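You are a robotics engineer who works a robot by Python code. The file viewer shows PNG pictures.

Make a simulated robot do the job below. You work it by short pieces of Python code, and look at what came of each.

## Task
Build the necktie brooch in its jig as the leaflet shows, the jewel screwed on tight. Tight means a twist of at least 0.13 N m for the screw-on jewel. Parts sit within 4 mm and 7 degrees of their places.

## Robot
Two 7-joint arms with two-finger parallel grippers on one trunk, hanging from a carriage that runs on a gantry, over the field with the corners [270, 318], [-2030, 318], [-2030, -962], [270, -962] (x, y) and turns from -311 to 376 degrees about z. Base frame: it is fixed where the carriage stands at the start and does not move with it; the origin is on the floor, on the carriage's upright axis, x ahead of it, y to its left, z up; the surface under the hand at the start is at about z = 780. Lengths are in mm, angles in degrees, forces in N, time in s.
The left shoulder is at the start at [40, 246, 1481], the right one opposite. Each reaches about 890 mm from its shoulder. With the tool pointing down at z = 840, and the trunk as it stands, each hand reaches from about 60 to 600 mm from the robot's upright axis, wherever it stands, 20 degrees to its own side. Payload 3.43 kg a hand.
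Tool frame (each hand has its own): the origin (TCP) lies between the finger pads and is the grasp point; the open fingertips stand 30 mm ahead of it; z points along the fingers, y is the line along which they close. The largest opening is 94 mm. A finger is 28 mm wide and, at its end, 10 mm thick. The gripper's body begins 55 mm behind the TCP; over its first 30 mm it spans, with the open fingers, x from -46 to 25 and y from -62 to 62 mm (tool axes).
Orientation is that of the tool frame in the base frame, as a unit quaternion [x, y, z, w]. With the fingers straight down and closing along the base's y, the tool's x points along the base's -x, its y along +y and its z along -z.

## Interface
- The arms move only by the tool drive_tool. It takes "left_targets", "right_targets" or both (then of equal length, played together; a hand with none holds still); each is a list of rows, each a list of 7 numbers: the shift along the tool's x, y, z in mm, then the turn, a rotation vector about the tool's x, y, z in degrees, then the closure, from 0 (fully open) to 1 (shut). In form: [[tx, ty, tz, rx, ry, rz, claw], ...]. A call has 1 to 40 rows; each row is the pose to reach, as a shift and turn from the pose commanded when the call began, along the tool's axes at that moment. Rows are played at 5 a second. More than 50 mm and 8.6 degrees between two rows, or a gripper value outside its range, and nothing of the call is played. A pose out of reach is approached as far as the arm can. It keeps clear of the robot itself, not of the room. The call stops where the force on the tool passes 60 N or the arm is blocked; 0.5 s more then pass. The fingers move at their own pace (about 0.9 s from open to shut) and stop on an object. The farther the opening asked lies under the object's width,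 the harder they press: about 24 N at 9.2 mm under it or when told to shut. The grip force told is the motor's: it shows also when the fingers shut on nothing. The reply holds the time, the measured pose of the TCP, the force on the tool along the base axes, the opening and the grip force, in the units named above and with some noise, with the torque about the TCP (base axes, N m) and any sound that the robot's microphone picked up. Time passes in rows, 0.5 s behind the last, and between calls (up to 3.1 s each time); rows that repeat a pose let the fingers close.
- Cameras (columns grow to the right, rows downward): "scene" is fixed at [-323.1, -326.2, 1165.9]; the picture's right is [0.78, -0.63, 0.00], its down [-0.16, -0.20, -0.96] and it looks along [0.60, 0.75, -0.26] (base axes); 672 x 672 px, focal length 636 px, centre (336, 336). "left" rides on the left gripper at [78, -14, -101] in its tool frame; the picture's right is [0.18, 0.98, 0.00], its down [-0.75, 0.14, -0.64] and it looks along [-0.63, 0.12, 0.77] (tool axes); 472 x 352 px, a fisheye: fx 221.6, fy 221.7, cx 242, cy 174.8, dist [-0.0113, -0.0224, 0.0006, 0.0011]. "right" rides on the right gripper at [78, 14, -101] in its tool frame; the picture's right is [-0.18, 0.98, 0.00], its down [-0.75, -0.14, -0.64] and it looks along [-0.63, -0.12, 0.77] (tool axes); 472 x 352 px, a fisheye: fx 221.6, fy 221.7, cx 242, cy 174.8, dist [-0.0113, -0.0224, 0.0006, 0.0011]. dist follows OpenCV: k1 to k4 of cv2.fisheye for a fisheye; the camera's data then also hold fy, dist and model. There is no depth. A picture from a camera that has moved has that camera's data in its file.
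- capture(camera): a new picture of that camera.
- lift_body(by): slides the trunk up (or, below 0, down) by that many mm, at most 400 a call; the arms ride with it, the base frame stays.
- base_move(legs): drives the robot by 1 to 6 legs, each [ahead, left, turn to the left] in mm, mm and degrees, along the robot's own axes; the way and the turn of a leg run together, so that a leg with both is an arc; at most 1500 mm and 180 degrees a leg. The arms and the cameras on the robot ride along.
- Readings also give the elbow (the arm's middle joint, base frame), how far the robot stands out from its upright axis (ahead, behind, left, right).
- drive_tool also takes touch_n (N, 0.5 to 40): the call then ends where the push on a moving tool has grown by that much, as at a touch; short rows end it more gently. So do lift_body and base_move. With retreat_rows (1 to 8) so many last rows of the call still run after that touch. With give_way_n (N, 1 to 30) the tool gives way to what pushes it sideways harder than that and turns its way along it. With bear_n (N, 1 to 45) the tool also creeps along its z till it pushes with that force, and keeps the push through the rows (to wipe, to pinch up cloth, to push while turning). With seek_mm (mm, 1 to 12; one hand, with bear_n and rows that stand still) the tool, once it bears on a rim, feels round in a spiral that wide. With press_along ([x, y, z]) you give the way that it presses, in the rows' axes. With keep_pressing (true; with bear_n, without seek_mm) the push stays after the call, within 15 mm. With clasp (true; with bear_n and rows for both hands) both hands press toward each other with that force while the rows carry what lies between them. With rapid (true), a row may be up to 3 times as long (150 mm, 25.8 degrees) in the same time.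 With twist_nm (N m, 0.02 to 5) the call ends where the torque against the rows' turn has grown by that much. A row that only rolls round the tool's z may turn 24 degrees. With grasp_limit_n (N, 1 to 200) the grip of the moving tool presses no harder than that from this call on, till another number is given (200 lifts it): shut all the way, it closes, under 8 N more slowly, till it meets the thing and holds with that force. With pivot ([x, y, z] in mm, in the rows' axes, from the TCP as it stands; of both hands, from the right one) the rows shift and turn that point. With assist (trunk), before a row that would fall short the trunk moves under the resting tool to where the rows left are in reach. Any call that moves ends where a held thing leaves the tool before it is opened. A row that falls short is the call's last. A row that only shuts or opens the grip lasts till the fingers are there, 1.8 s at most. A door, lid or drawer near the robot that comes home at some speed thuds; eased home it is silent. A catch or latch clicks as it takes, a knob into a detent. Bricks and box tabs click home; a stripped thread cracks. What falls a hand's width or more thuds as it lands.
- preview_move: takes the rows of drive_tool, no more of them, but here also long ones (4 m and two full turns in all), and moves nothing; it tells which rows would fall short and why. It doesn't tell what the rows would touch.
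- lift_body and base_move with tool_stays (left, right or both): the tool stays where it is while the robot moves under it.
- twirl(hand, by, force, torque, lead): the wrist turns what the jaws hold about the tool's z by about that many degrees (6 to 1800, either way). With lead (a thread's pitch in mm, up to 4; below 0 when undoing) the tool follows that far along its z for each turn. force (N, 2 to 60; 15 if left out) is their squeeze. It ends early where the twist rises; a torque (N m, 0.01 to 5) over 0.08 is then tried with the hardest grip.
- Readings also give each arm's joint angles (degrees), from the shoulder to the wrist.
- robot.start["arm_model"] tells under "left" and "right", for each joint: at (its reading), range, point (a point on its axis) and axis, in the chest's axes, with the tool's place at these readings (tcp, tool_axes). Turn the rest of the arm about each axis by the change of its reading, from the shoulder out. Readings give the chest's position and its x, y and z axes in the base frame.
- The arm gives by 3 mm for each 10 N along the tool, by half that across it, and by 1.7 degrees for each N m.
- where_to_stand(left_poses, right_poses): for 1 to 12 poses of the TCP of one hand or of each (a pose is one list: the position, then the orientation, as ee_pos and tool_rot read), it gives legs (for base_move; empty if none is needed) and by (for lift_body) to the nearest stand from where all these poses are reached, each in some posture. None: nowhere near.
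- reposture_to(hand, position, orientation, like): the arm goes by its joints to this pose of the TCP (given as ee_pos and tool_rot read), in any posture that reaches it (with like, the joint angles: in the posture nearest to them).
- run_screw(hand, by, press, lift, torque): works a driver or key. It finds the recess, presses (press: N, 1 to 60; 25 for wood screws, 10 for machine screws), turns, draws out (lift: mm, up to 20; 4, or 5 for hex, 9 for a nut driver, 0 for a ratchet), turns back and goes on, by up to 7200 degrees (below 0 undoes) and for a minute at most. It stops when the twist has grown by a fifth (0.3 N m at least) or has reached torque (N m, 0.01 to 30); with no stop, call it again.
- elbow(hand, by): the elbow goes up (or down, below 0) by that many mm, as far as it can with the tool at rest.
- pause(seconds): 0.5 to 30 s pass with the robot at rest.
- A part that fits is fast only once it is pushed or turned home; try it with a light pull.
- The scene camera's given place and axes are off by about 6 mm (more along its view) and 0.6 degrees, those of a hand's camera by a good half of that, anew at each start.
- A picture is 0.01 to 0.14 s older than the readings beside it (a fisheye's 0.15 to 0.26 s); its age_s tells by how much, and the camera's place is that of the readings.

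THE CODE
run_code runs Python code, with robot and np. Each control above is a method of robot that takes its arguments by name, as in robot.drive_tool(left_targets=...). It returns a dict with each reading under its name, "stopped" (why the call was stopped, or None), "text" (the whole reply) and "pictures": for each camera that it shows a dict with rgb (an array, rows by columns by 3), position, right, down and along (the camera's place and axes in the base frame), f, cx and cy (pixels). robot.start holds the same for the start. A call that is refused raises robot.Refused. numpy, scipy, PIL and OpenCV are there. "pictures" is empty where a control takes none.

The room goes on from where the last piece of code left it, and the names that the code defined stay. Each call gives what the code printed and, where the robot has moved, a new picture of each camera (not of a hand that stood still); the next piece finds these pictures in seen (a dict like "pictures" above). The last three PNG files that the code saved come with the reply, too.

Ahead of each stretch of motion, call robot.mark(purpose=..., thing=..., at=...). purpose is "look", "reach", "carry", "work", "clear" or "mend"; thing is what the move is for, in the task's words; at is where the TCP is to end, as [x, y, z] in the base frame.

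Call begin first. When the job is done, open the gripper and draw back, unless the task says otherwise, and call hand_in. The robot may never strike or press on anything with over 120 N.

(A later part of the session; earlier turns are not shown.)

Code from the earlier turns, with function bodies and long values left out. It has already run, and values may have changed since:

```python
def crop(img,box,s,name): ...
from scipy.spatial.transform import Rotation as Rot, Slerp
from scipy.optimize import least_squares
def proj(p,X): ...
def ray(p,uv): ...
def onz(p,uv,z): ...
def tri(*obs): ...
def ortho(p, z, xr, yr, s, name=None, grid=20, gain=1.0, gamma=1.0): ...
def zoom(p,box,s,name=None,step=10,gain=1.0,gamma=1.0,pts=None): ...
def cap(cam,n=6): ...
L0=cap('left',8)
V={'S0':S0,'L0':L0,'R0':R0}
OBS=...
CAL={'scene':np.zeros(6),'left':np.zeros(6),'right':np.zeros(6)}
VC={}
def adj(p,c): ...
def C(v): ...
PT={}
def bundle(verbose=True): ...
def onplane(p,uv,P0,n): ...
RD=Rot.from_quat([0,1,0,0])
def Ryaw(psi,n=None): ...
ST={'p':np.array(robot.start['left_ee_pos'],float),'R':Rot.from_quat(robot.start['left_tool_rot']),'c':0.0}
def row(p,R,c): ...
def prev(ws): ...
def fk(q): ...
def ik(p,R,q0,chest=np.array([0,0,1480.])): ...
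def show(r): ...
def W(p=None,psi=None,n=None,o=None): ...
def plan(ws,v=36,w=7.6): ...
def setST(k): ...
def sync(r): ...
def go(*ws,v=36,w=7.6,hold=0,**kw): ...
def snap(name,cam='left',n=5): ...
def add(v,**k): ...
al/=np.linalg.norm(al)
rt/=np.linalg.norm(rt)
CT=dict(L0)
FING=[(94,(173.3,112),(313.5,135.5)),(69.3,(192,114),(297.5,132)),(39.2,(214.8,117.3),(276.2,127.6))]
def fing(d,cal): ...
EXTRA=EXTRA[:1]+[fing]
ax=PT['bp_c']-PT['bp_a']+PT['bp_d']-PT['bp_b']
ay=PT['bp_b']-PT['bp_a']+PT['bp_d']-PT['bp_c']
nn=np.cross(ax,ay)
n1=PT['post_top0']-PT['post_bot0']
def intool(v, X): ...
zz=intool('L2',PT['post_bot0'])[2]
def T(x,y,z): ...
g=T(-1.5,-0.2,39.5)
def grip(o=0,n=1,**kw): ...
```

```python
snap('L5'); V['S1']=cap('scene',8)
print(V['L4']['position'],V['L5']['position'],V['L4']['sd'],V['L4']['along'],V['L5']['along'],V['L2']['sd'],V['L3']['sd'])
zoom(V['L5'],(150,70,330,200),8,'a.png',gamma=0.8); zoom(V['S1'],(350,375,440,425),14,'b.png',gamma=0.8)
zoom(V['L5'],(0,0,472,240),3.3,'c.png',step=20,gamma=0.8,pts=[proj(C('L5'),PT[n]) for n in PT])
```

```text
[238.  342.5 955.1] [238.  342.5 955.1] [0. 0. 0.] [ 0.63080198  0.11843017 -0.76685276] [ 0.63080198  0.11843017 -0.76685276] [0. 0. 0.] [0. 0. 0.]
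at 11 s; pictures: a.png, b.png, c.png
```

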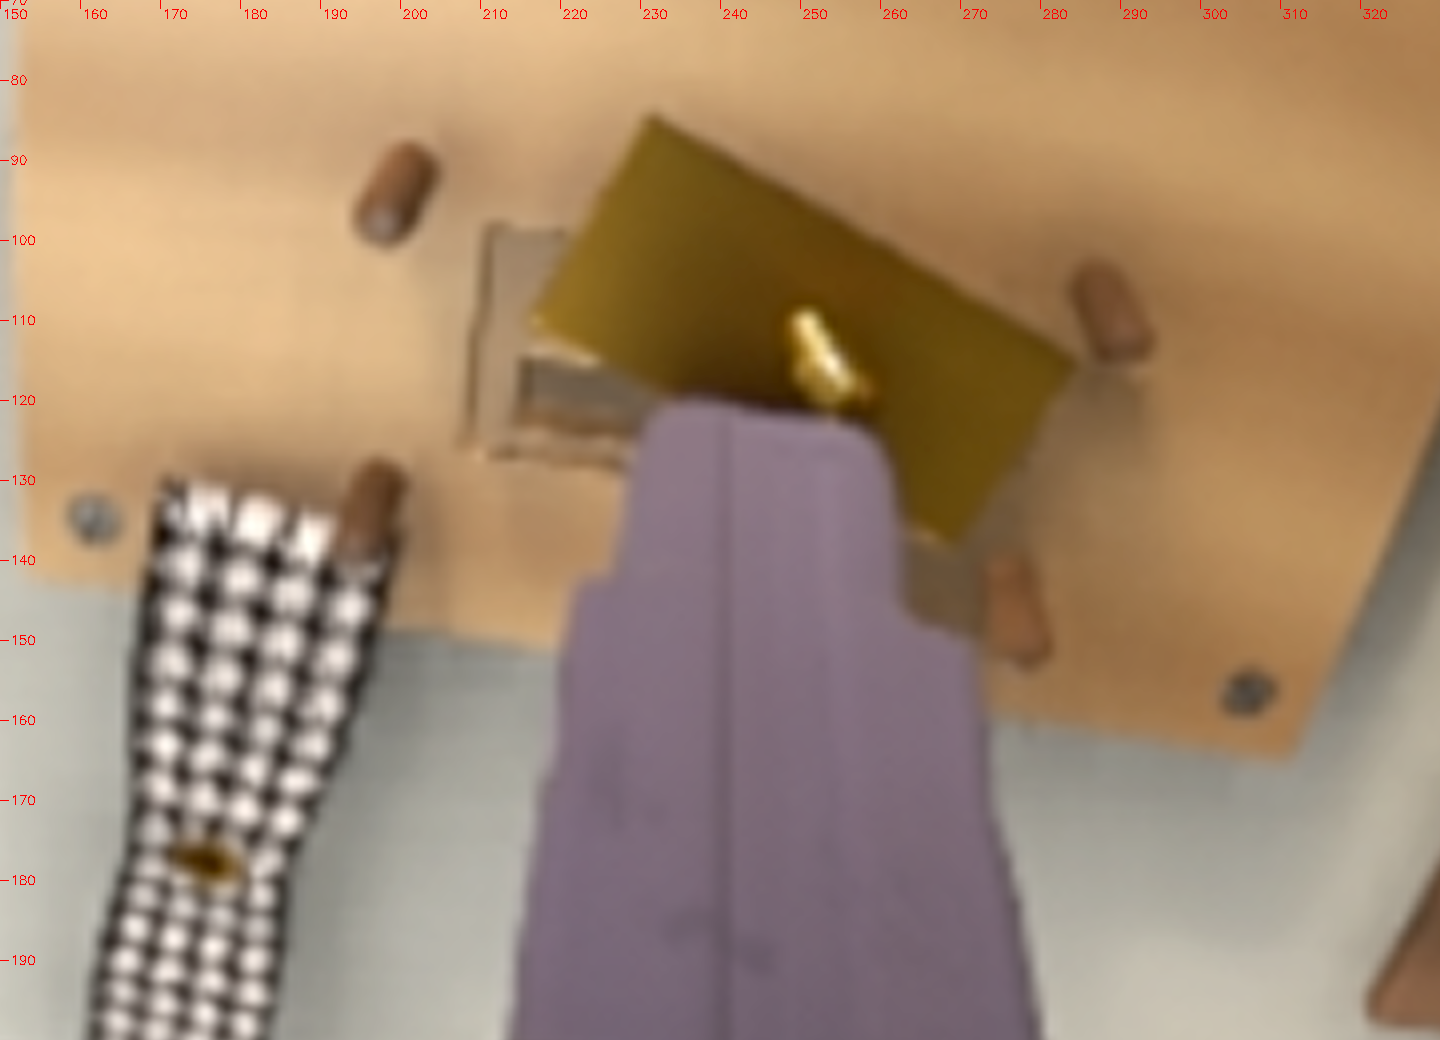

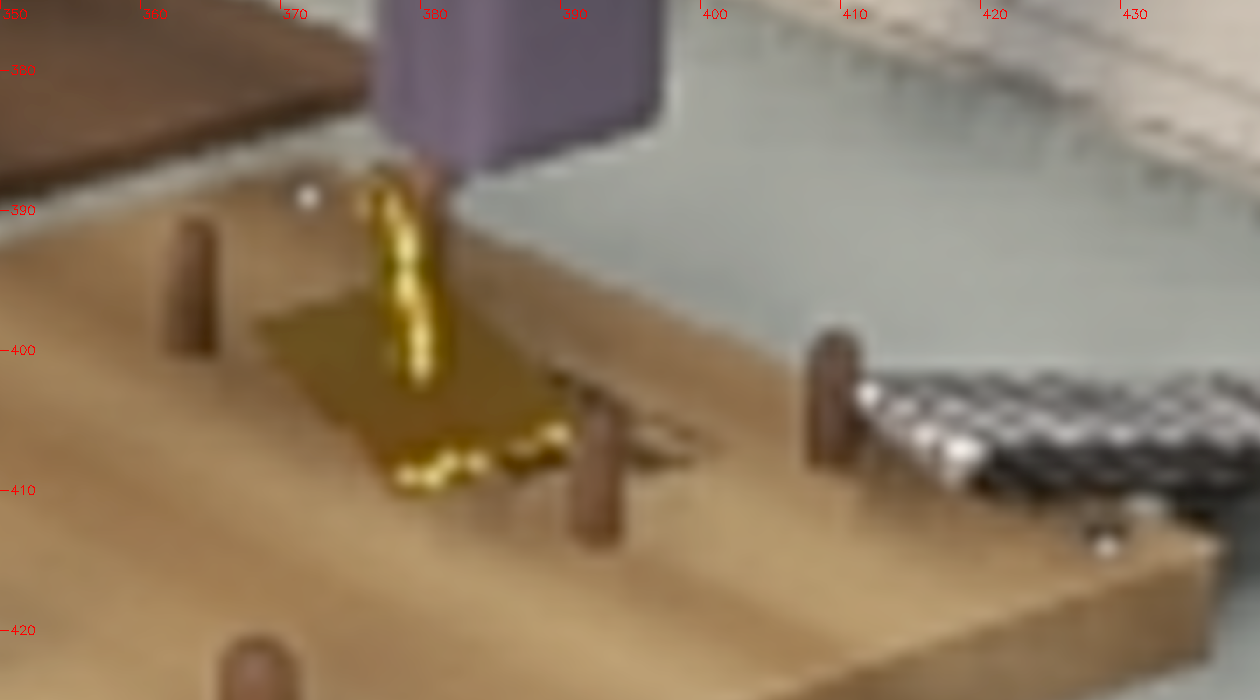

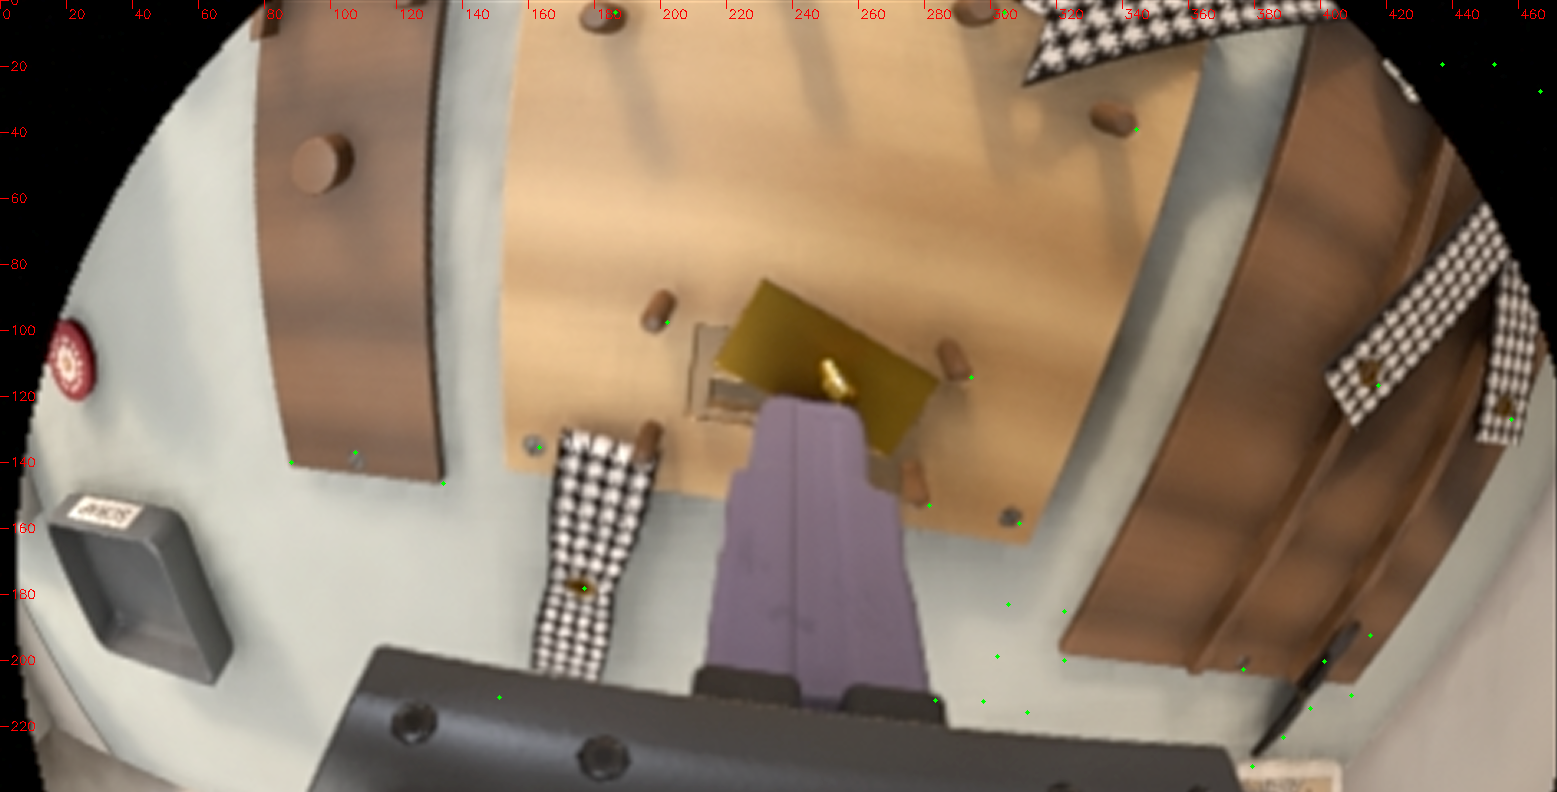

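```python
import inspect
SV=np.array([1.0,1.0,1.0,.2,.2,.2])
from scipy.sparse import lil_matrix
def bundle(verbose=True,only=None):
    names=[n for n in OBS if len(OBS[n])>=2]
    views=sorted({v for n in names for v in OBS[n] if V[v]['cam']!='scene'})
    X0=[tri(*[(C(v),uv) for v,uv in OBS[n].items()])[0] for n in names]
    cams=['scene','left','right']
    x0=np.concatenate([np.concatenate([CAL[c] for c in cams]),np.concatenate([VC.get(v,np.zeros(6)) for v in views]),np.ravel(X0)])
    sig={'scene':np.array([4,4,7,.4,.4,.4]),'left':np.array([2.2,2.2,3.5,.25,.25,.25]),'right':np.array([2.2,2.2,3.5,.25,.25,.25])}
    allv=sorted({v for n in names for v in OBS[n]})
    idx={v:[i for i,n in enumerate(names) if v in OBS[n]] for v in allv}
    uvs={v:np.array([OBS[names[i]][v] for i in idx[v]]) for v in allv}
    def un(x):
        return {c:x[6*i:6*i+6] for i,c in enumerate(cams)},{v:x[18+6*i:24+6*i] for i,v in enumerate(views)},x[18+6*len(views):].reshape(-1,3)
    def f(x):
        cal,vc,X=un(x); r=[cal[c]/sig[c] for c in cams]+[vc[v]/SV for v in views]
        for v in allv:
            e=((proj(adj(V[v],cal[V[v]['cam']]+vc.get(v,0)),X[idx[v]])-uvs[v])/0.4).ravel()
            r.append(e*np.sqrt(2/(np.sqrt(1+e*e/4)+1)))
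        d=dict(zip(names,X))
        for g in EXTRA: r.append(np.atleast_1d(g(d,cal)))
        return np.concatenate(r)
    s=least_squares(f,x0,max_nfev=15); cal,vc,X=un(s.x); CAL.update(cal); VC.update(vc); PT.update(dict(zip(names,X)))
    sd=np.sqrt(np.diag(np.linalg.inv(s.jac.T@s.jac))); sc,_,sX=un(sd)
    for c in cams[:2]: print(c,CAL[c].round(2),'+-',sc[c].round(2))
    if verbose:
        for v in views:
            if only is None or v in only: print(v,VC[v].round(2))
        for i,n in enumerate(names):
            if only is None or any(v in OBS[n] for v in only): print(n,PT[n].round(1),sX[i].round(1),{v:(proj(C(v),PT[n])-uv).round(1).tolist() for v,uv in OBS[n].items() if np.abs(proj(C(v),PT[n])-uv).max()>0.55})
add('L3',jig_scr_fl=(169.7,159.3),tA_hole=(43,87.1),pegF_top=(136.8,190.5),pegH_top=(169.2,191.8),pegC_top=(90.7,190.3))
add('L4',jig_scr_fl=(306,156.4),jig_scr_fr=(161.8,134.9),pegE_top=(197.8,97.2),pegF_top=(290.3,112),pegH_top=(278,150.2),cb_hole=(175.5,177.8),bb_fr=(321.2,197.8),sb_scr_f=(108,138.8),sb_fr=(88,140.5),tA_hole=(414.5,113),tB_hole=(456.3,123),pegD_top=(339.5,37),
  bq_1=(231.3,84),bq_2=(284.8,115.3),bq_3=(268.8,138.6),bq_4=(215.8,110.3),bq_top=(251,111),bq_bot=(251.5,113.5))
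add('S1',bq_1=(378,410),bq_2=(367.7,397.8),bq_4=(391,405.8),bq_top=(377.3,388),bq_bot=(379.8,402))
bundle()
```

```text
scene [ 1.32  2.69 -1.12 -0.49 -0.57 -0.71] +- [2.43 2.19 3.09 0.11 0.13 0.12]
left [-0.05 -0.46  3.73 -0.18 -0.12  0.04] +- [0.43 0.55 0.97 0.14 0.14 0.12]
L0 [-0.53  0.09 -0.07  0.08  0.02 -0.1 ]
L1 [-0.64  0.16  0.86 -0.15  0.01 -0.06]
L2 [ 0.18 -0.37  0.16 -0.01  0.07  0.  ]
L3 [-0.38 -0.69 -0.24 -0.03 -0.08 -0.14]
L4 [ 1.32  1.07 -0.9  -0.05 -0.16  0.54]
R0 [-0.48  0.01 -0.07 -0.02 -0.1  -0.01]
jig_scr_nr [179.8 291.6 791. ] [0.9 1.  1. ] {}
jig_scr_fr [342.5 291.  790.9] [0.8 0.8 1. ] {}
jig_scr_fl [342.2 422.6 791.2] [0.6 0.7 1. ] {}
sb_scr_n [172.1 227.8 782.7] [1.  1.2 1.1] {}
sb_scr_f [358.4 227.2 782.7] [0.9 1.  1.1] {'L0': [0.2, 0.7], 'R0': [0.7, 0.3]}
sb_fl [365.5 256.6 782. ] [0.9 1.  1.1] {}
sb_fr [364.9 197.8 781.6] [0.9 1.  1.2] {}
sb_nr [166.3 197.6 781.9] [1.1 1.2 1.1] {}
sb_nl [166.1 256.8 781.6] [1.  1.1 1.2] {}
bb_fr [400.1 466.6 782.5] [0.7 0.8 1. ] {}
bb_fl [401.6 635.9 782.5] [1.1 1.2 1.1] {}
bb_nl [151.8 635.9 782.4] [1.  1.2 1.1] {}
pegA_top [232.2 303.  800.1] [0.8 0.9 1.1] {}
pegB_top [218.2 338.7 800.2] [0.8 0.8 1.1] {}
pegE_top [298.3 322.9 804.4] [0.7 0.7 1.1] {}
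lace0 [160.1 502.6 793.1] [0.9 0.8 1.1] {}
tB_hole [248.2 593.9 800. ] [0.8 1.  1.2] {}
tB_tipR [134.  541.  782.2] [1.  1.  1.3] {}
tB_tipL [125.8 565.1 788.4] [1.  1.1 1.4] {}
tA_hole [265.7 518.3 794.3] [0.7 0.7 1. ] {}
tC_cornN [127.6 488.1 785.7] [1.  0.9 1.3] {}
post_top0 [404.3 448.2 804.8] [0.7 0.8 1. ] {'L0': [0.2, -0.9], 'L1': [0.5, 0.6]}
post_bot0 [402.5 441.  782.3] [0.7 0.8 1.1] {}
cb_hole [390.1 303.7 791.4] [0.8 0.9 1.1] {}
leaf_br [462.4 266.1 782. ] [1.5 1.5 1.6] {'R0': [-0.6, 0.3]}
bp_a [378.9 435.9 782. ] [3.9 1.6 5.1] {}
bp_b [380.8 458.6 778.9] [0.7 0.8 1.1] {}
bp_c [423.7 424.5 786.6] [0.7 0.9 1.1] {}
kb_hole [401.4 594.1 793. ] [5.2 2.  6. ] {}
kb_fr [446.4 593.4 789.8] [8.2 2.6 8. ] {}
kb_fl [438.6 616.2 777.8] [6.7 2.8 7.1] {}
kb_nr [370.4 571.7 798. ] [4.  1.5 5.2] {}
kb_nl [355.4 592.2 795.6] [3.2 1.6 4.6] {}
bb_scr_f [394.  551.  782.2] [1.1 1.  1.4] {}
pegC_top [217.8 376.6 800.9] [0.7 0.8 1.1] {}
pegD_top [232.3 411.5 799.5] [0.7 0.7 1.1] {}
pegF_top [297.9 390.8 804.3] [0.6 0.7 1. ] {}
pegH_top [333.1 390.9 804.2] [0.6 0.7 1. ] {}
tC_tipN [211.6 374.1 799.4] [0.8 0.9 1.1] {}
bp_d [429.4 446.7 779.2] [0.8 1.1 1.4] {}
bq_1 [288.8 344.9 791.6] [0.7 0.7 1.2] {}
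bq_2 [306.1 390.6 793.1] [0.8 0.8 1.3] {}
bq_4 [310.1 336.6 796.4] [0.8 0.8 1.2] {'S1': [1.5, -0.3]}
bq_top [296.2 360.  820.8] [0.8 0.7 1.2] {'S1': [-1.2, 0.2]}
bq_bot [309.5 364.3 793.6] [0.8 0.8 1.3] {}
at 11 s; pictures: none, as the robot has not moved
```

```python
del OBS['bq_top'],OBS['bq_bot'],OBS['bq_4']['S1']
def rigid(obs,x0,extra=None):
    # obs: (camera, model point, uv, weight)
    def pose(x):
        n=np.array([x[4],x[5],1]);n/=np.linalg.norm(n); return Ryaw(x[3],n)*RD.inv()
    def f(x):
        R=pose(x); r=[(proj(c,x[:3]+R.apply(m))-uv)*w for c,m,uv,w in obs]
        if extra: r.append(np.atleast_1d(extra(x,R)))
        return np.concatenate(r)
    s=least_squares(f,x0); R=pose(s.x); sd=np.sqrt(np.diag(np.linalg.inv(s.jac.T@s.jac)))*0.4
    print('pos',s.x[:3].round(1),'yaw',s.x[3].round(1),'n',R.apply([0,0,1]).round(3),'sd',sd.round(2),'res',s.fun.round(1)); return s.x[:3],s.x[3],R
c4=C('L4');cs=C('S1')
p,yw,R=rigid([(c4,(-12,-25,0),(231.3,84.3),1),(c4,(-12,25,0),(284.8,115.5),1),(c4,(12,25,0),(268.8,138.6),1),(c4,(12,-25,0),(215.8,110.3),1),(cs,(-12,-25,0),(378,410),1),(cs,(-12,25,0),(367.7,397.8),1),(cs,(0,0,0),(379.8,402),.5)],[309,364,794,-20,-.2,0])
pts=p+R.apply([[-12,-25,0],[-12,25,0],[12,25,0],[12,-25,0],[0,0,0],[0,0,24]])
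zoom(V['L5'],(190,70,310,160),10,'a.png',gamma=0.8,pts=proj(c4,pts)); zoom(V['S1'],(350,375,440,425),14,'b.png',gamma=0.8,pts=proj(cs,pts))
print(pts.round(1))
ortho(c4,791,(280,350),(310,410),14,'c.png',grid=10)
```

```text
pos [309.  363.9 793.2] yaw -21.1 n [-0.106  0.041  0.994] sd [0.28 0.17 0.53 0.39 0.03 0.02] res [-0.1 -0.3  0.4  0.2 -0.   0.1 -0.1 -0.1  0.5 -0.3 -0.1  0.5  0.1  0.2]
[[288.9 344.8 791.9]
 [306.8 391.5 791.9]
 [329.1 382.9 794.6]
 [311.1 336.2 794.6]
 [309.  363.9 793.2]
 [306.4 364.8 817.1]]
at 11 s; pictures: a.png, b.png, c.png
```

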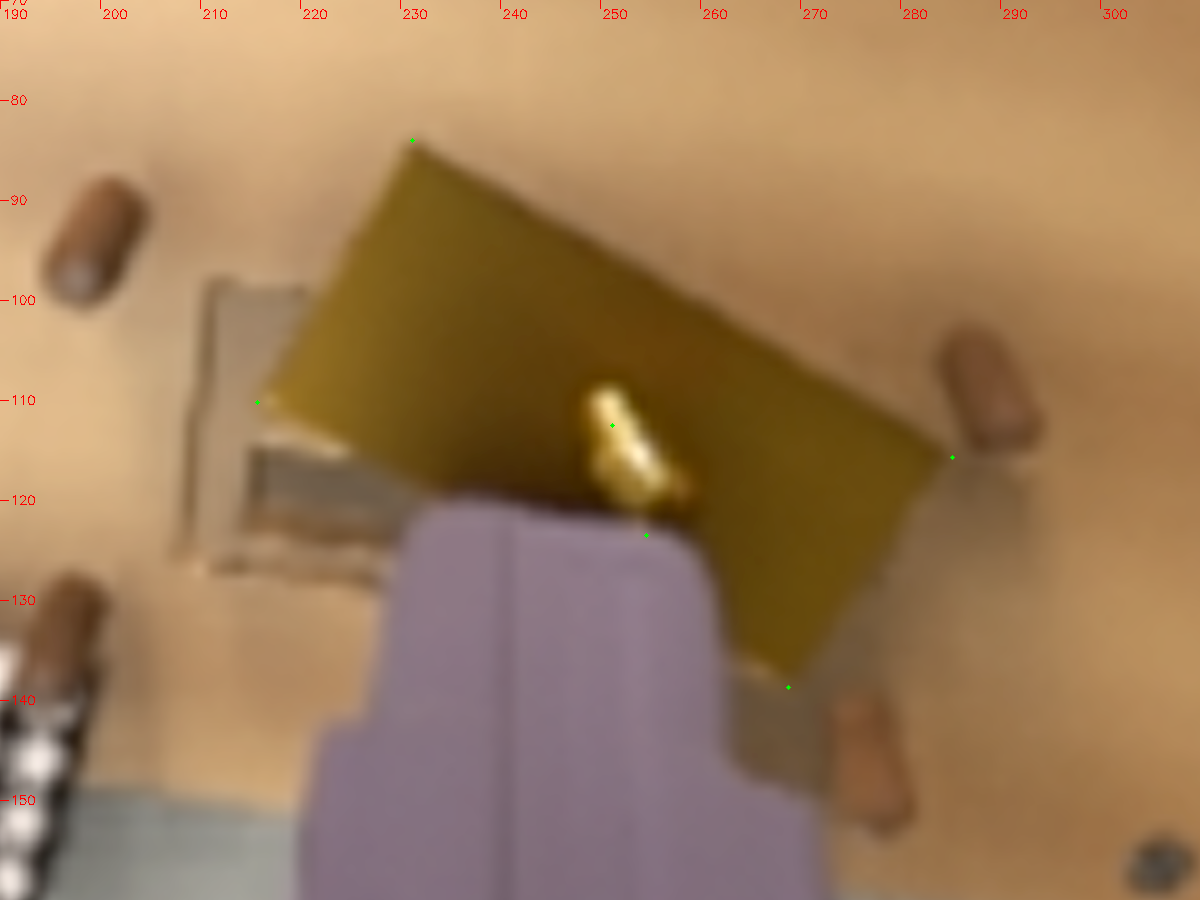

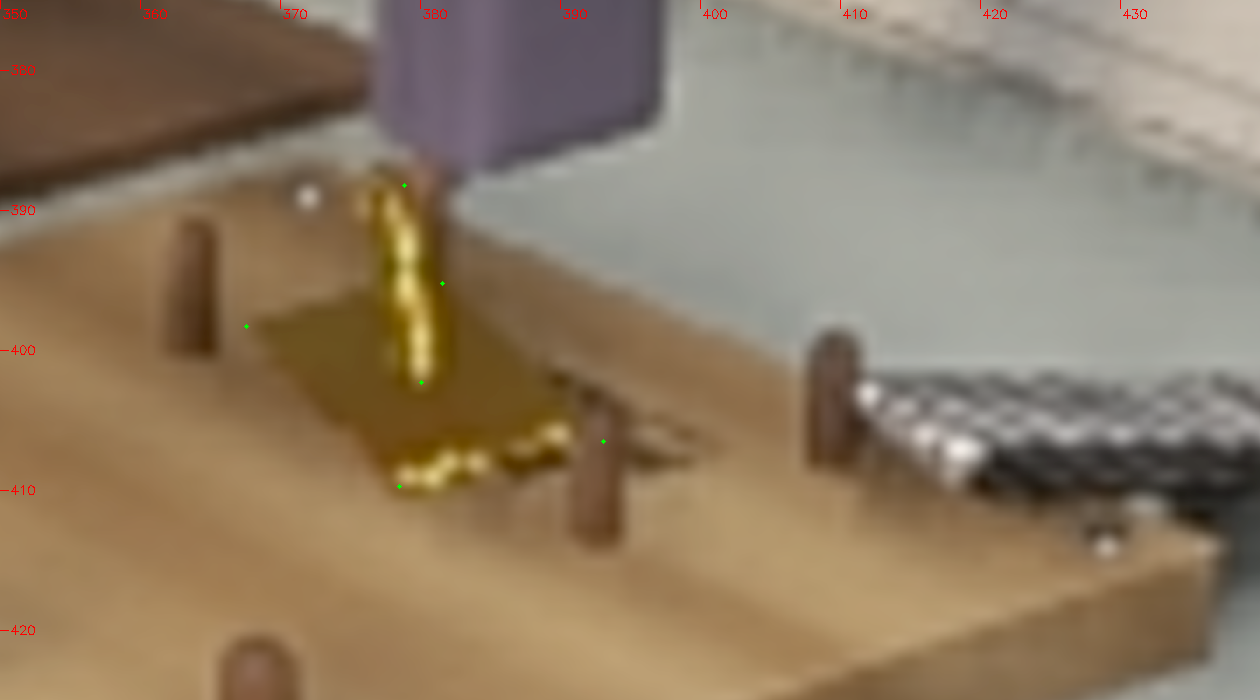

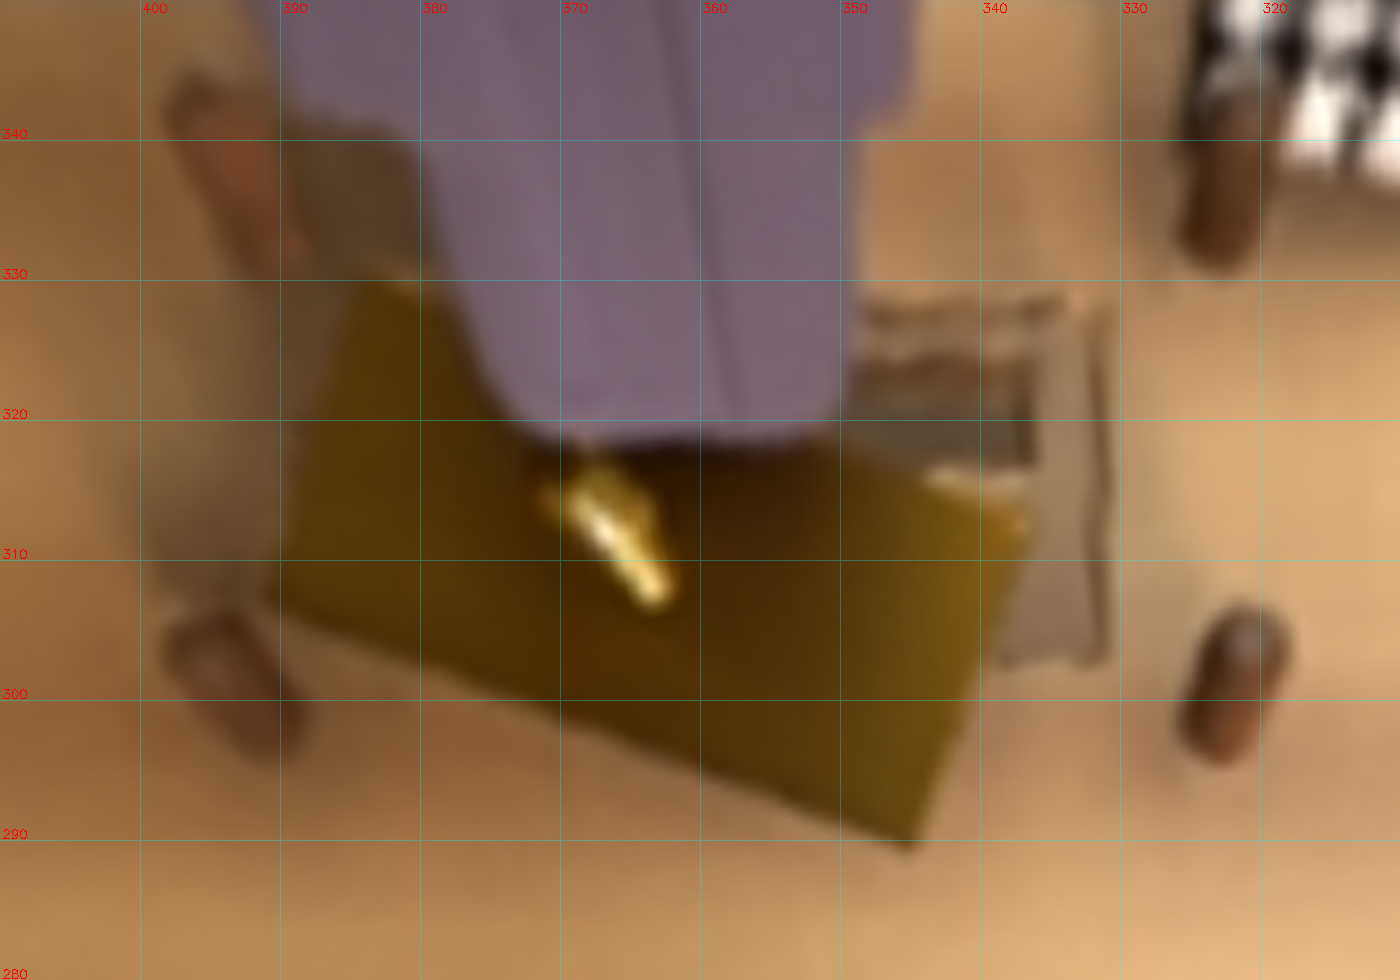

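```python
def tcpof(c):
    if isinstance(c,str): c=C(c)
    k=C(CT); Rc=np.stack([c['right'],c['down'],c['along']],1); Rk=np.stack([k['right'],k['down'],k['along']],1)
    Rm=Rc@Rk.T; return c['position']-Rm@k['position'],Rot.from_matrix(Rm)
pt_,Rt_=tcpof('L4'); OFF=pt_-ST['p']; print(pt_,OFF,(Rt_*ST['R'].inv()).as_rotvec(degrees=True))
n1=np.array([-0.2,0.06,0.975]); n1/=np.linalg.norm(n1); base=np.array([309.3,363.8,793.6])
g=base+n1*33-OFF
robot.mark(purpose='mend',thing='back plate with post',at=g.tolist())
r=go(W([309,362,856],-7,[-0.07,0.02,1],o=20),W(g+n1*26,-21,n1),W(g),v=12,w=6,hold=1)
snap('L6'); zoom(V['L6'],(160,80,330,190),8,'a.png',gamma=0.8)
```

```text
[315.64257343 357.88036161 855.90565231] [ 0.04257343 -1.61963839 -0.49434769] [ 0.28224346  0.10013123 -0.34815642]
9 rows stopped None | t 13.2 pos [300.9 366.5 828.1] err [-1.7 -0.9  1.7] rot err [0.09 0.29 0.03] F [-1.5, -0.3, 5.7] T [-0.05, 0.1, -0.02] open 19.9 grip 0.2 q [-14.3, 44.3, -22.2, 89.3, -34.6, -36.5, 46.0] elbow [5.7, 471.2, 1232.3] chest [0.1, -0.1, 1479.4]
   left joints allow a turn about the tool's z of : [250.0, -200.0]
at 13 s; pictures: scene, left, a.png
```

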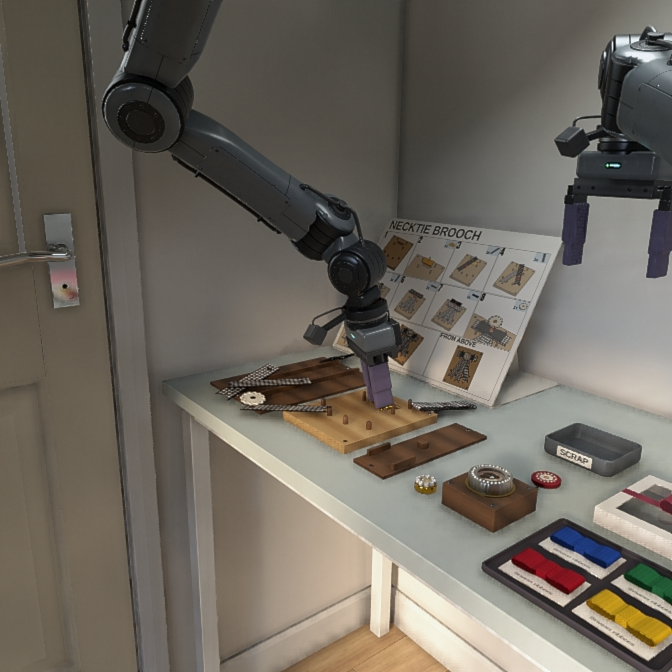

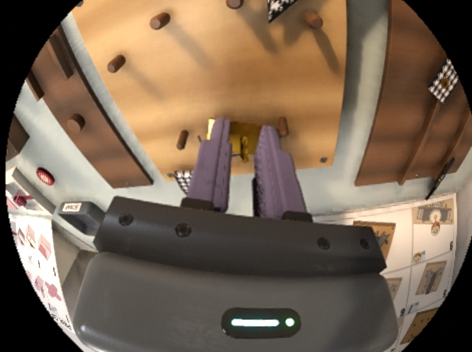

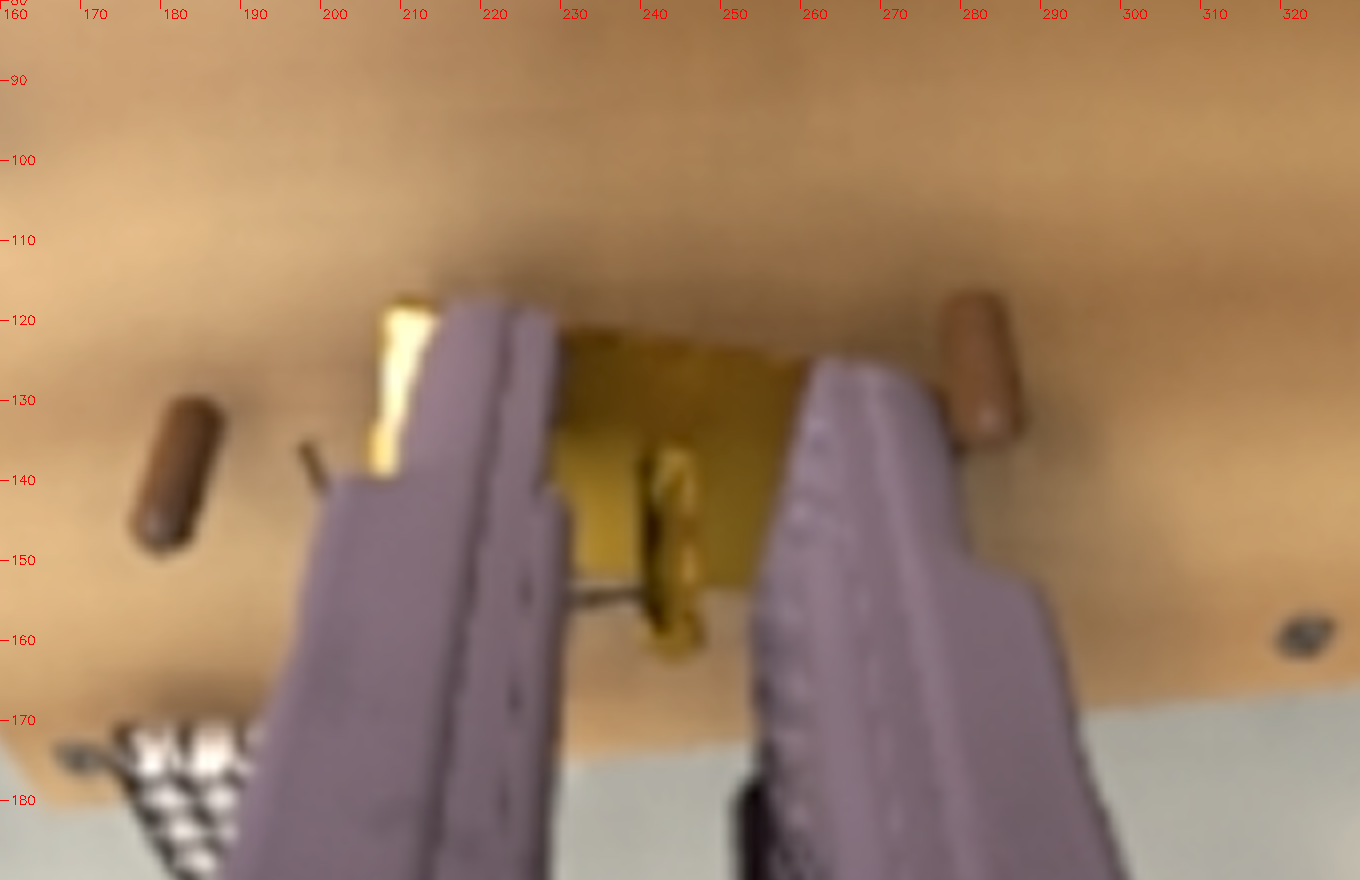

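```python
add('L6',jig_scr_fl=(323.1,159.5),pegE_top=(180.3,145.3),pegF_top=(283.8,132.3),jig_scr_fr=(170.2,174.7))
zoom(V['L6'],(0,0,472,240),3.3,'a.png',step=20,gamma=0.8,pts=[proj(C('L6'),PT[n]) for n in PT])
zoom(V['L6'],(340,50,472,210),8,'b.png',gamma=0.7)
V['S2']=cap('scene',8); zoom(V['S2'],(350,360,440,425),14,'c.png',gamma=0.8)
bundle(only=['L6'])
pt_,Rt_=tcpof('L6'); print(pt_,pt_-V['L6']['tcp'],(Rt_*ST['R'].inv()).as_rotvec(degrees=True))
for q in pts: print(intool('L6',q).round(1))
print(intool('L6',PT['pegF_top']))
for uv,z in [((207.5,117.7),34),((244,137),34),((244.7,159),10),((230,120.5),34),((260,124.7),34),((250,153.3),34)]: print(onz(C(CT),uv,z).round(1))
```

```text
scene [ 1.76  2.31 -0.73 -0.48 -0.59 -0.72] +- [2.42 2.17 3.01 0.11 0.13 0.12]
left [-0.02 -0.51  3.33 -0.21 -0.11 -0.  ] +- [0.42 0.55 0.93 0.14 0.14 0.11]
L6 [-0.15 -1.21 -0.56  0.11  0.01 -0.12]
jig_scr_fr [342.8 291.3 791.5] [0.7 0.7 0.9] {}
jig_scr_fl [342.5 422.7 791.7] [0.6 0.6 0.9] {}
pegE_top [298.6 323.1 804.8] [0.7 0.7 1. ] {}
pegF_top [298.2 391.  804.9] [0.6 0.6 0.9] {}
[301.32954753 365.06672862 827.39379105] [ 0.42954753 -1.43327138 -0.70620895] [0.02478258 0.39455505 0.22661279]
[ 11.6 -23.8  33.5]
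[11.4 26.2 34.3]
[-12.5  26.   36.4]
[-12.4 -24.   35.7]
[-0.5  1.1 35. ]
[-2.7  1.4 11.1]
[16.39386063 22.82998724 19.85065365]
[ 10.6 -25.1  34. ]
[ 0.1  1.3 34. ]
[-1.1  1.8 10. ]
[ 10.9 -10.1  34. ]
[11.5 10.  34. ]
[-12.5   8.1  34. ]
at 13 s; pictures: a.png, b.png, c.png
```

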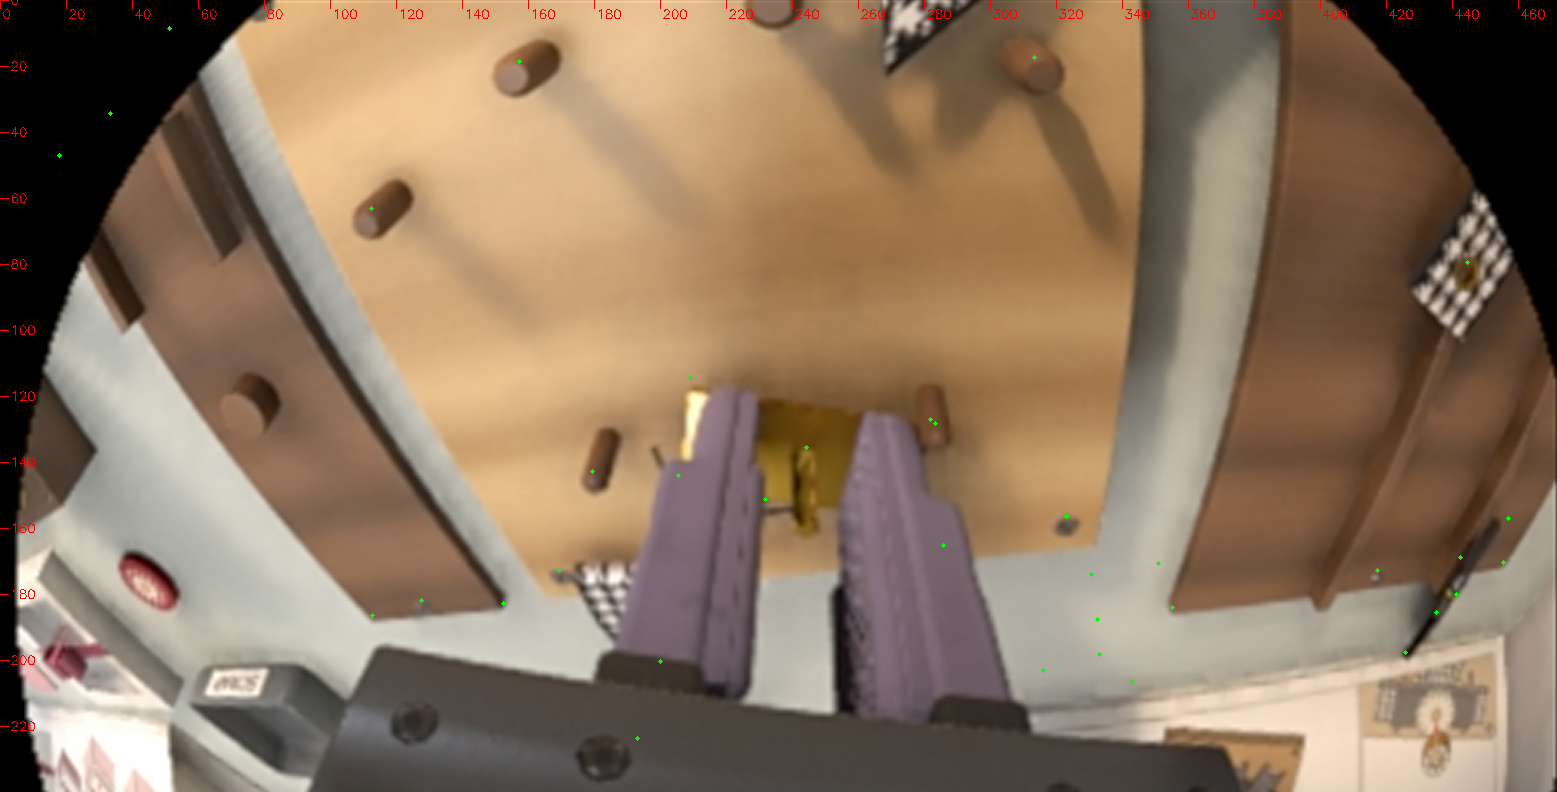

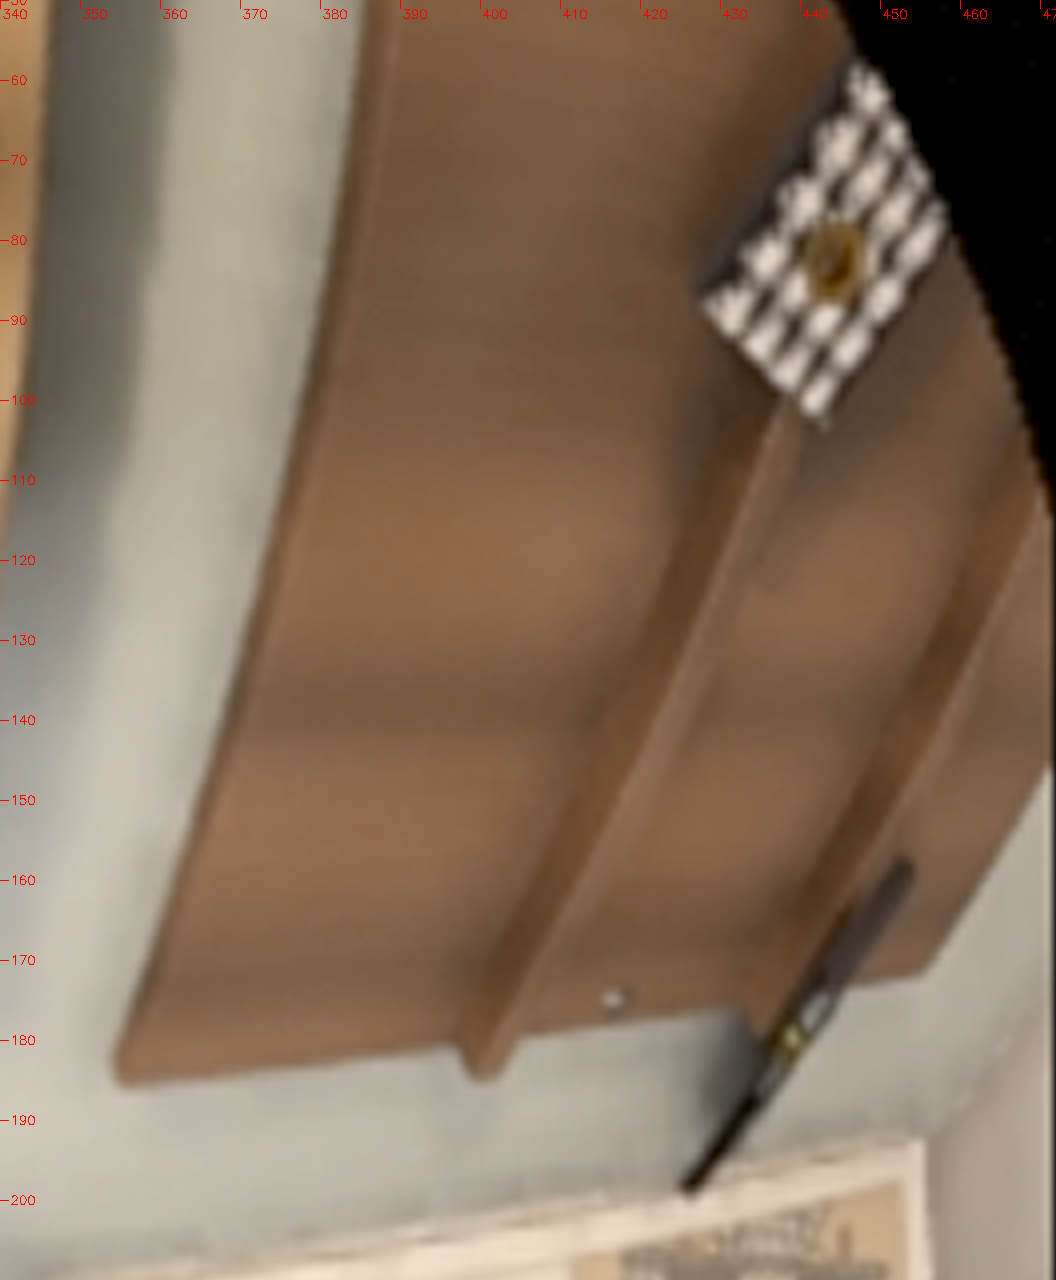

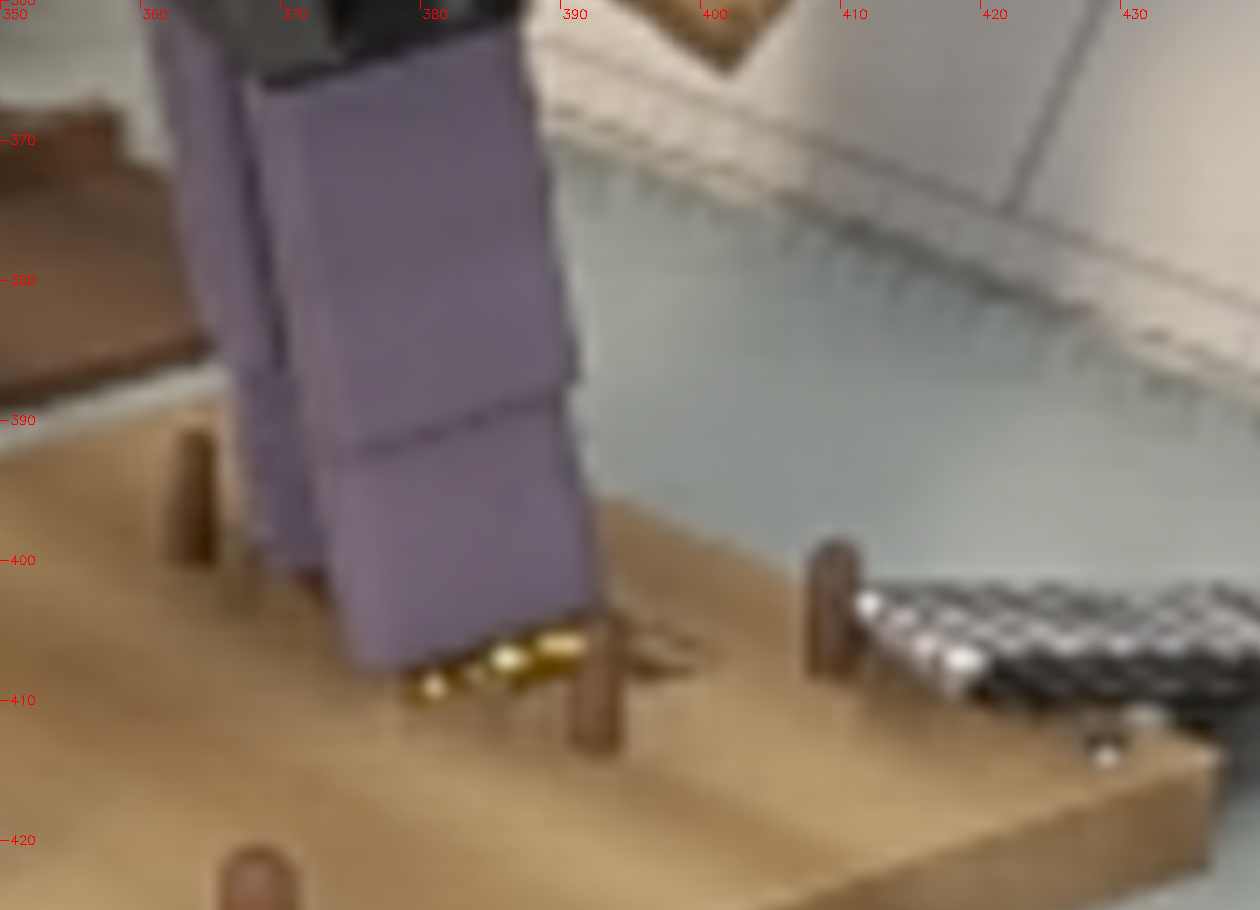

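```python
add('L6',bb_fr=(354.8,186.1),bb_fl=(456.3,171.5),tA_hole=(443.9,82.6),bb_scr_f=(417.2,174.7),kb_hole=(439,180))
FING.append((19.9,(229.7,119.2),(261.8,124.6)))
def fing(d,cal):
    c=adj(CT,cal['left']); r=[]
    for o,a,b in FING:
        A=onz(c,a,29.5);B=onz(c,b,29.5); r+=[(A[1]+B[1])/2/0.4,(A[0]-B[0])/0.6]
    A=onz(c,(173.3,112),29.5);B=onz(c,(313.5,135.5),29.5);A2=onz(c,(173,145),29.5);B2=onz(c,(301.3,166),29.5)
    r+=[(A[0]+A2[0])/2/1.5,(B[0]+B2[0])/2/1.0,(c['position'][2]+100.9)/0.4]
    return np.array(r)
EXTRA=[EXTRA[0],fing]
bundle(); print(fing(PT,CAL).round(1)); print(C(CT)['position'])
for o,a,b in FING: print(o,onz(C(CT),a,29.5).round(1),onz(C(CT),b,29.5).round(1))
for v in ['L1','L2','L3','L4','L6']:
    pt_,Rt_=tcpof(v); print(v,pt_.round(1),(pt_-V[v]['tcp']).round(1),(pt_-V[v]['cmd']).round(1),(Rt_*V[v]['Rt'].inv()).as_rotvec(degrees=True).round(2))
print(intool('L6',PT['bq_1']),intool('L6',PT['bq_2']))
for uv,z in [((207.5,117.7),31),((244,137),31),((244.7,159),7),((230,120.5),31),((260,124.7),31),((250,153.3),31)]: print(onz(C(CT),uv,z).round(1))
ZJ=PT['jig_scr_fl'][2]
for uv in [(210.3,97.7),(207.8,126),(228,128.6)]: print('pocket',onz(C('L4'),uv,ZJ).round(1))
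```

```text
scene [ 2.55  0.64 -3.65 -0.44 -0.67 -0.73] +- [2.4  2.09 2.99 0.11 0.13 0.12]
left [-0.09  0.9   0.59 -0.18 -0.1  -0.01] +- [0.4  0.57 0.58 0.13 0.13 0.11]
L0 [-0.14  0.3  -0.22  0.07  0.1  -0.12]
L1 [-0.31  0.25  0.86 -0.17  0.07 -0.09]
L2 [ 0.11  0.01  0.71 -0.06  0.09 -0.  ]
L3 [-0.4  -0.26  0.33 -0.08 -0.05 -0.13]
L4 [ 1.71  1.43 -0.32 -0.13 -0.13  0.55]
L6 [ 0.26 -0.91 -0.27  0.11 -0.06 -0.  ]
R0 [-0.56  0.22 -0.21 -0.04 -0.05  0.02]
jig_scr_nr [179.6 291.7 793.6] [0.8 0.9 0.9] {}
jig_scr_fr [342.5 291.3 793.7] [0.7 0.7 0.9] {}
jig_scr_fl [342.3 423.3 794. ] [0.6 0.6 0.8] {}
sb_scr_n [171.9 227.8 785.4] [1.  1.1 1. ] {}
sb_scr_f [358.6 227.4 785.4] [0.8 0.9 1. ] {'L0': [0.1, 0.7], 'R0': [0.6, 0.3]}
sb_fl [365.8 257.  784.6] [0.9 0.9 1. ] {}
sb_fr [365.1 198.  784.3] [0.9 0.9 1. ] {}
sb_nr [166.2 197.5 784.5] [1.  1.2 1. ] {}
sb_nl [165.9 256.8 784.2] [1.  1.1 1.1] {}
bb_fr [400.3 467.5 785.3] [0.6 0.7 0.9] {}
bb_fl [400.9 637.4 785.3] [1.  1.2 1. ] {'L6': [-0.7, 0.3]}
bb_nl [150.9 636.7 785.2] [1.1 1.2 1. ] {}
pegA_top [232.1 303.2 802.8] [0.8 0.8 1. ] {}
pegB_top [218.  338.9 803. ] [0.8 0.8 0.9] {}
pegE_top [298.2 323.2 807. ] [0.7 0.7 0.9] {}
lace0 [159.5 503.2 795.8] [0.9 0.8 1. ] {}
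tB_hole [247.7 594.9 802.8] [0.8 0.9 1.1] {}
tB_tipR [133.3 541.6 784.9] [1.  1.  1.2] {}
tB_tipL [125.  565.7 791.1] [1.  1.  1.3] {}
tA_hole [265.5 519.1 797. ] [0.7 0.7 0.8] {}
tC_cornN [127.  488.6 788.4] [1.  0.9 1.2] {}
post_top0 [404.5 449.1 807.5] [0.7 0.7 0.9] {'L0': [0.2, -0.9], 'L1': [0.5, 0.6]}
post_bot0 [402.7 441.9 785. ] [0.7 0.7 1. ] {}
cb_hole [390.3 304.1 794.1] [0.7 0.8 1. ] {}
leaf_br [462.5 266.5 784.8] [1.5 1.4 1.5] {'R0': [-0.7, 0.3]}
bp_a [379.2 436.6 784.4] [3.9 1.6 5.1] {}
bp_b [380.9 459.5 781.6] [0.7 0.7 1. ] {}
bp_c [423.9 425.4 789.3] [0.7 0.8 1. ] {}
kb_hole [405.  596.8 791. ] [1.3 1.1 1.4] {}
kb_fr [446.4 594.8 792.5] [8.1 2.6 8. ] {}
kb_fl [438.5 617.6 780.5] [6.7 2.7 7. ] {}
kb_nr [370.2 572.8 800.7] [3.9 1.5 5.1] {}
kb_nl [355.1 593.4 798.4] [3.2 1.6 4.5] {}
bb_scr_f [393.9 552.  785.2] [1.  0.9 1.1] {}
pegC_top [217.5 377.  803.7] [0.7 0.7 0.9] {}
pegD_top [232.1 412.  802.3] [0.7 0.6 0.9] {}
pegF_top [298.  391.4 807.2] [0.6 0.6 0.8] {}
pegH_top [333.2 391.4 807. ] [0.6 0.6 0.9] {}
tC_tipN [211.4 374.4 802.1] [0.8 0.8 1. ] {}
bp_d [429.6 447.6 781.9] [0.7 1.1 1.4] {}
bq_1 [288.7 345.4 794.3] [0.7 0.7 1.1] {}
bq_2 [306.  391.2 795.8] [0.8 0.7 1.2] {}
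[-0.1  0.6  0.5  0.7  0.2  0.1 -0.1  0.1  0.  -0.9  0.4]
[  76.53730321  -13.99587887 -100.72619386]
94 [ 13.1 -48.2  29.5] [12.8 48.2 29.5]
69.3 [ 13.3 -35.5  29.5] [12.9 35.9 29.5]
39.2 [ 13.1 -20.4  29.5] [13.  20.6 29.5]
19.9 [ 13.3 -10.7  29.5] [13.3 10.6 29.5]
L1 [265.  469.2 943.9] [ 0.2 -1.  -0.6] [ 0.  -0.8 -1.1] [-0.11 -0.03  0.17]
L2 [409.5 465.7 856.8] [ 1.3 -1.3 -0.2] [ 2.5  0.1 -0.2] [0.03 0.14 0.26]
L3 [404.3 452.7 819.9] [ 1.   0.6 -0.2] [1.  0.3 0.1] [-0.02  0.06  0.33]
L4 [316.3 358.5 855.8] [ 0.7 -1.  -0.6] [ 0.7 -1.  -0.6] [ 0.33  0.03 -0.34]
L6 [301.8 365.3 827.4] [ 0.9 -1.2 -0.7] [-0.9 -2.1  1.1] [-0.02  0.08  0.07]
[ 11.65796096 -23.73381451  31.11129142] [11.59450964 25.27665081 30.29984707]
[ 11.3 -25.2  31. ]
[ 0.8  1.1 31. ]
[-0.3  1.6  7. ]
[ 11.7 -10.3  31. ]
[12.2  9.8 31. ]
[-11.8   7.9  31. ]
pocket [302.6 331.  794. ]
pocket [327.9 331.7 794. ]
pocket [327.6 348.6 794. ]
at 13 s; pictures: none, as the robot has not moved
```

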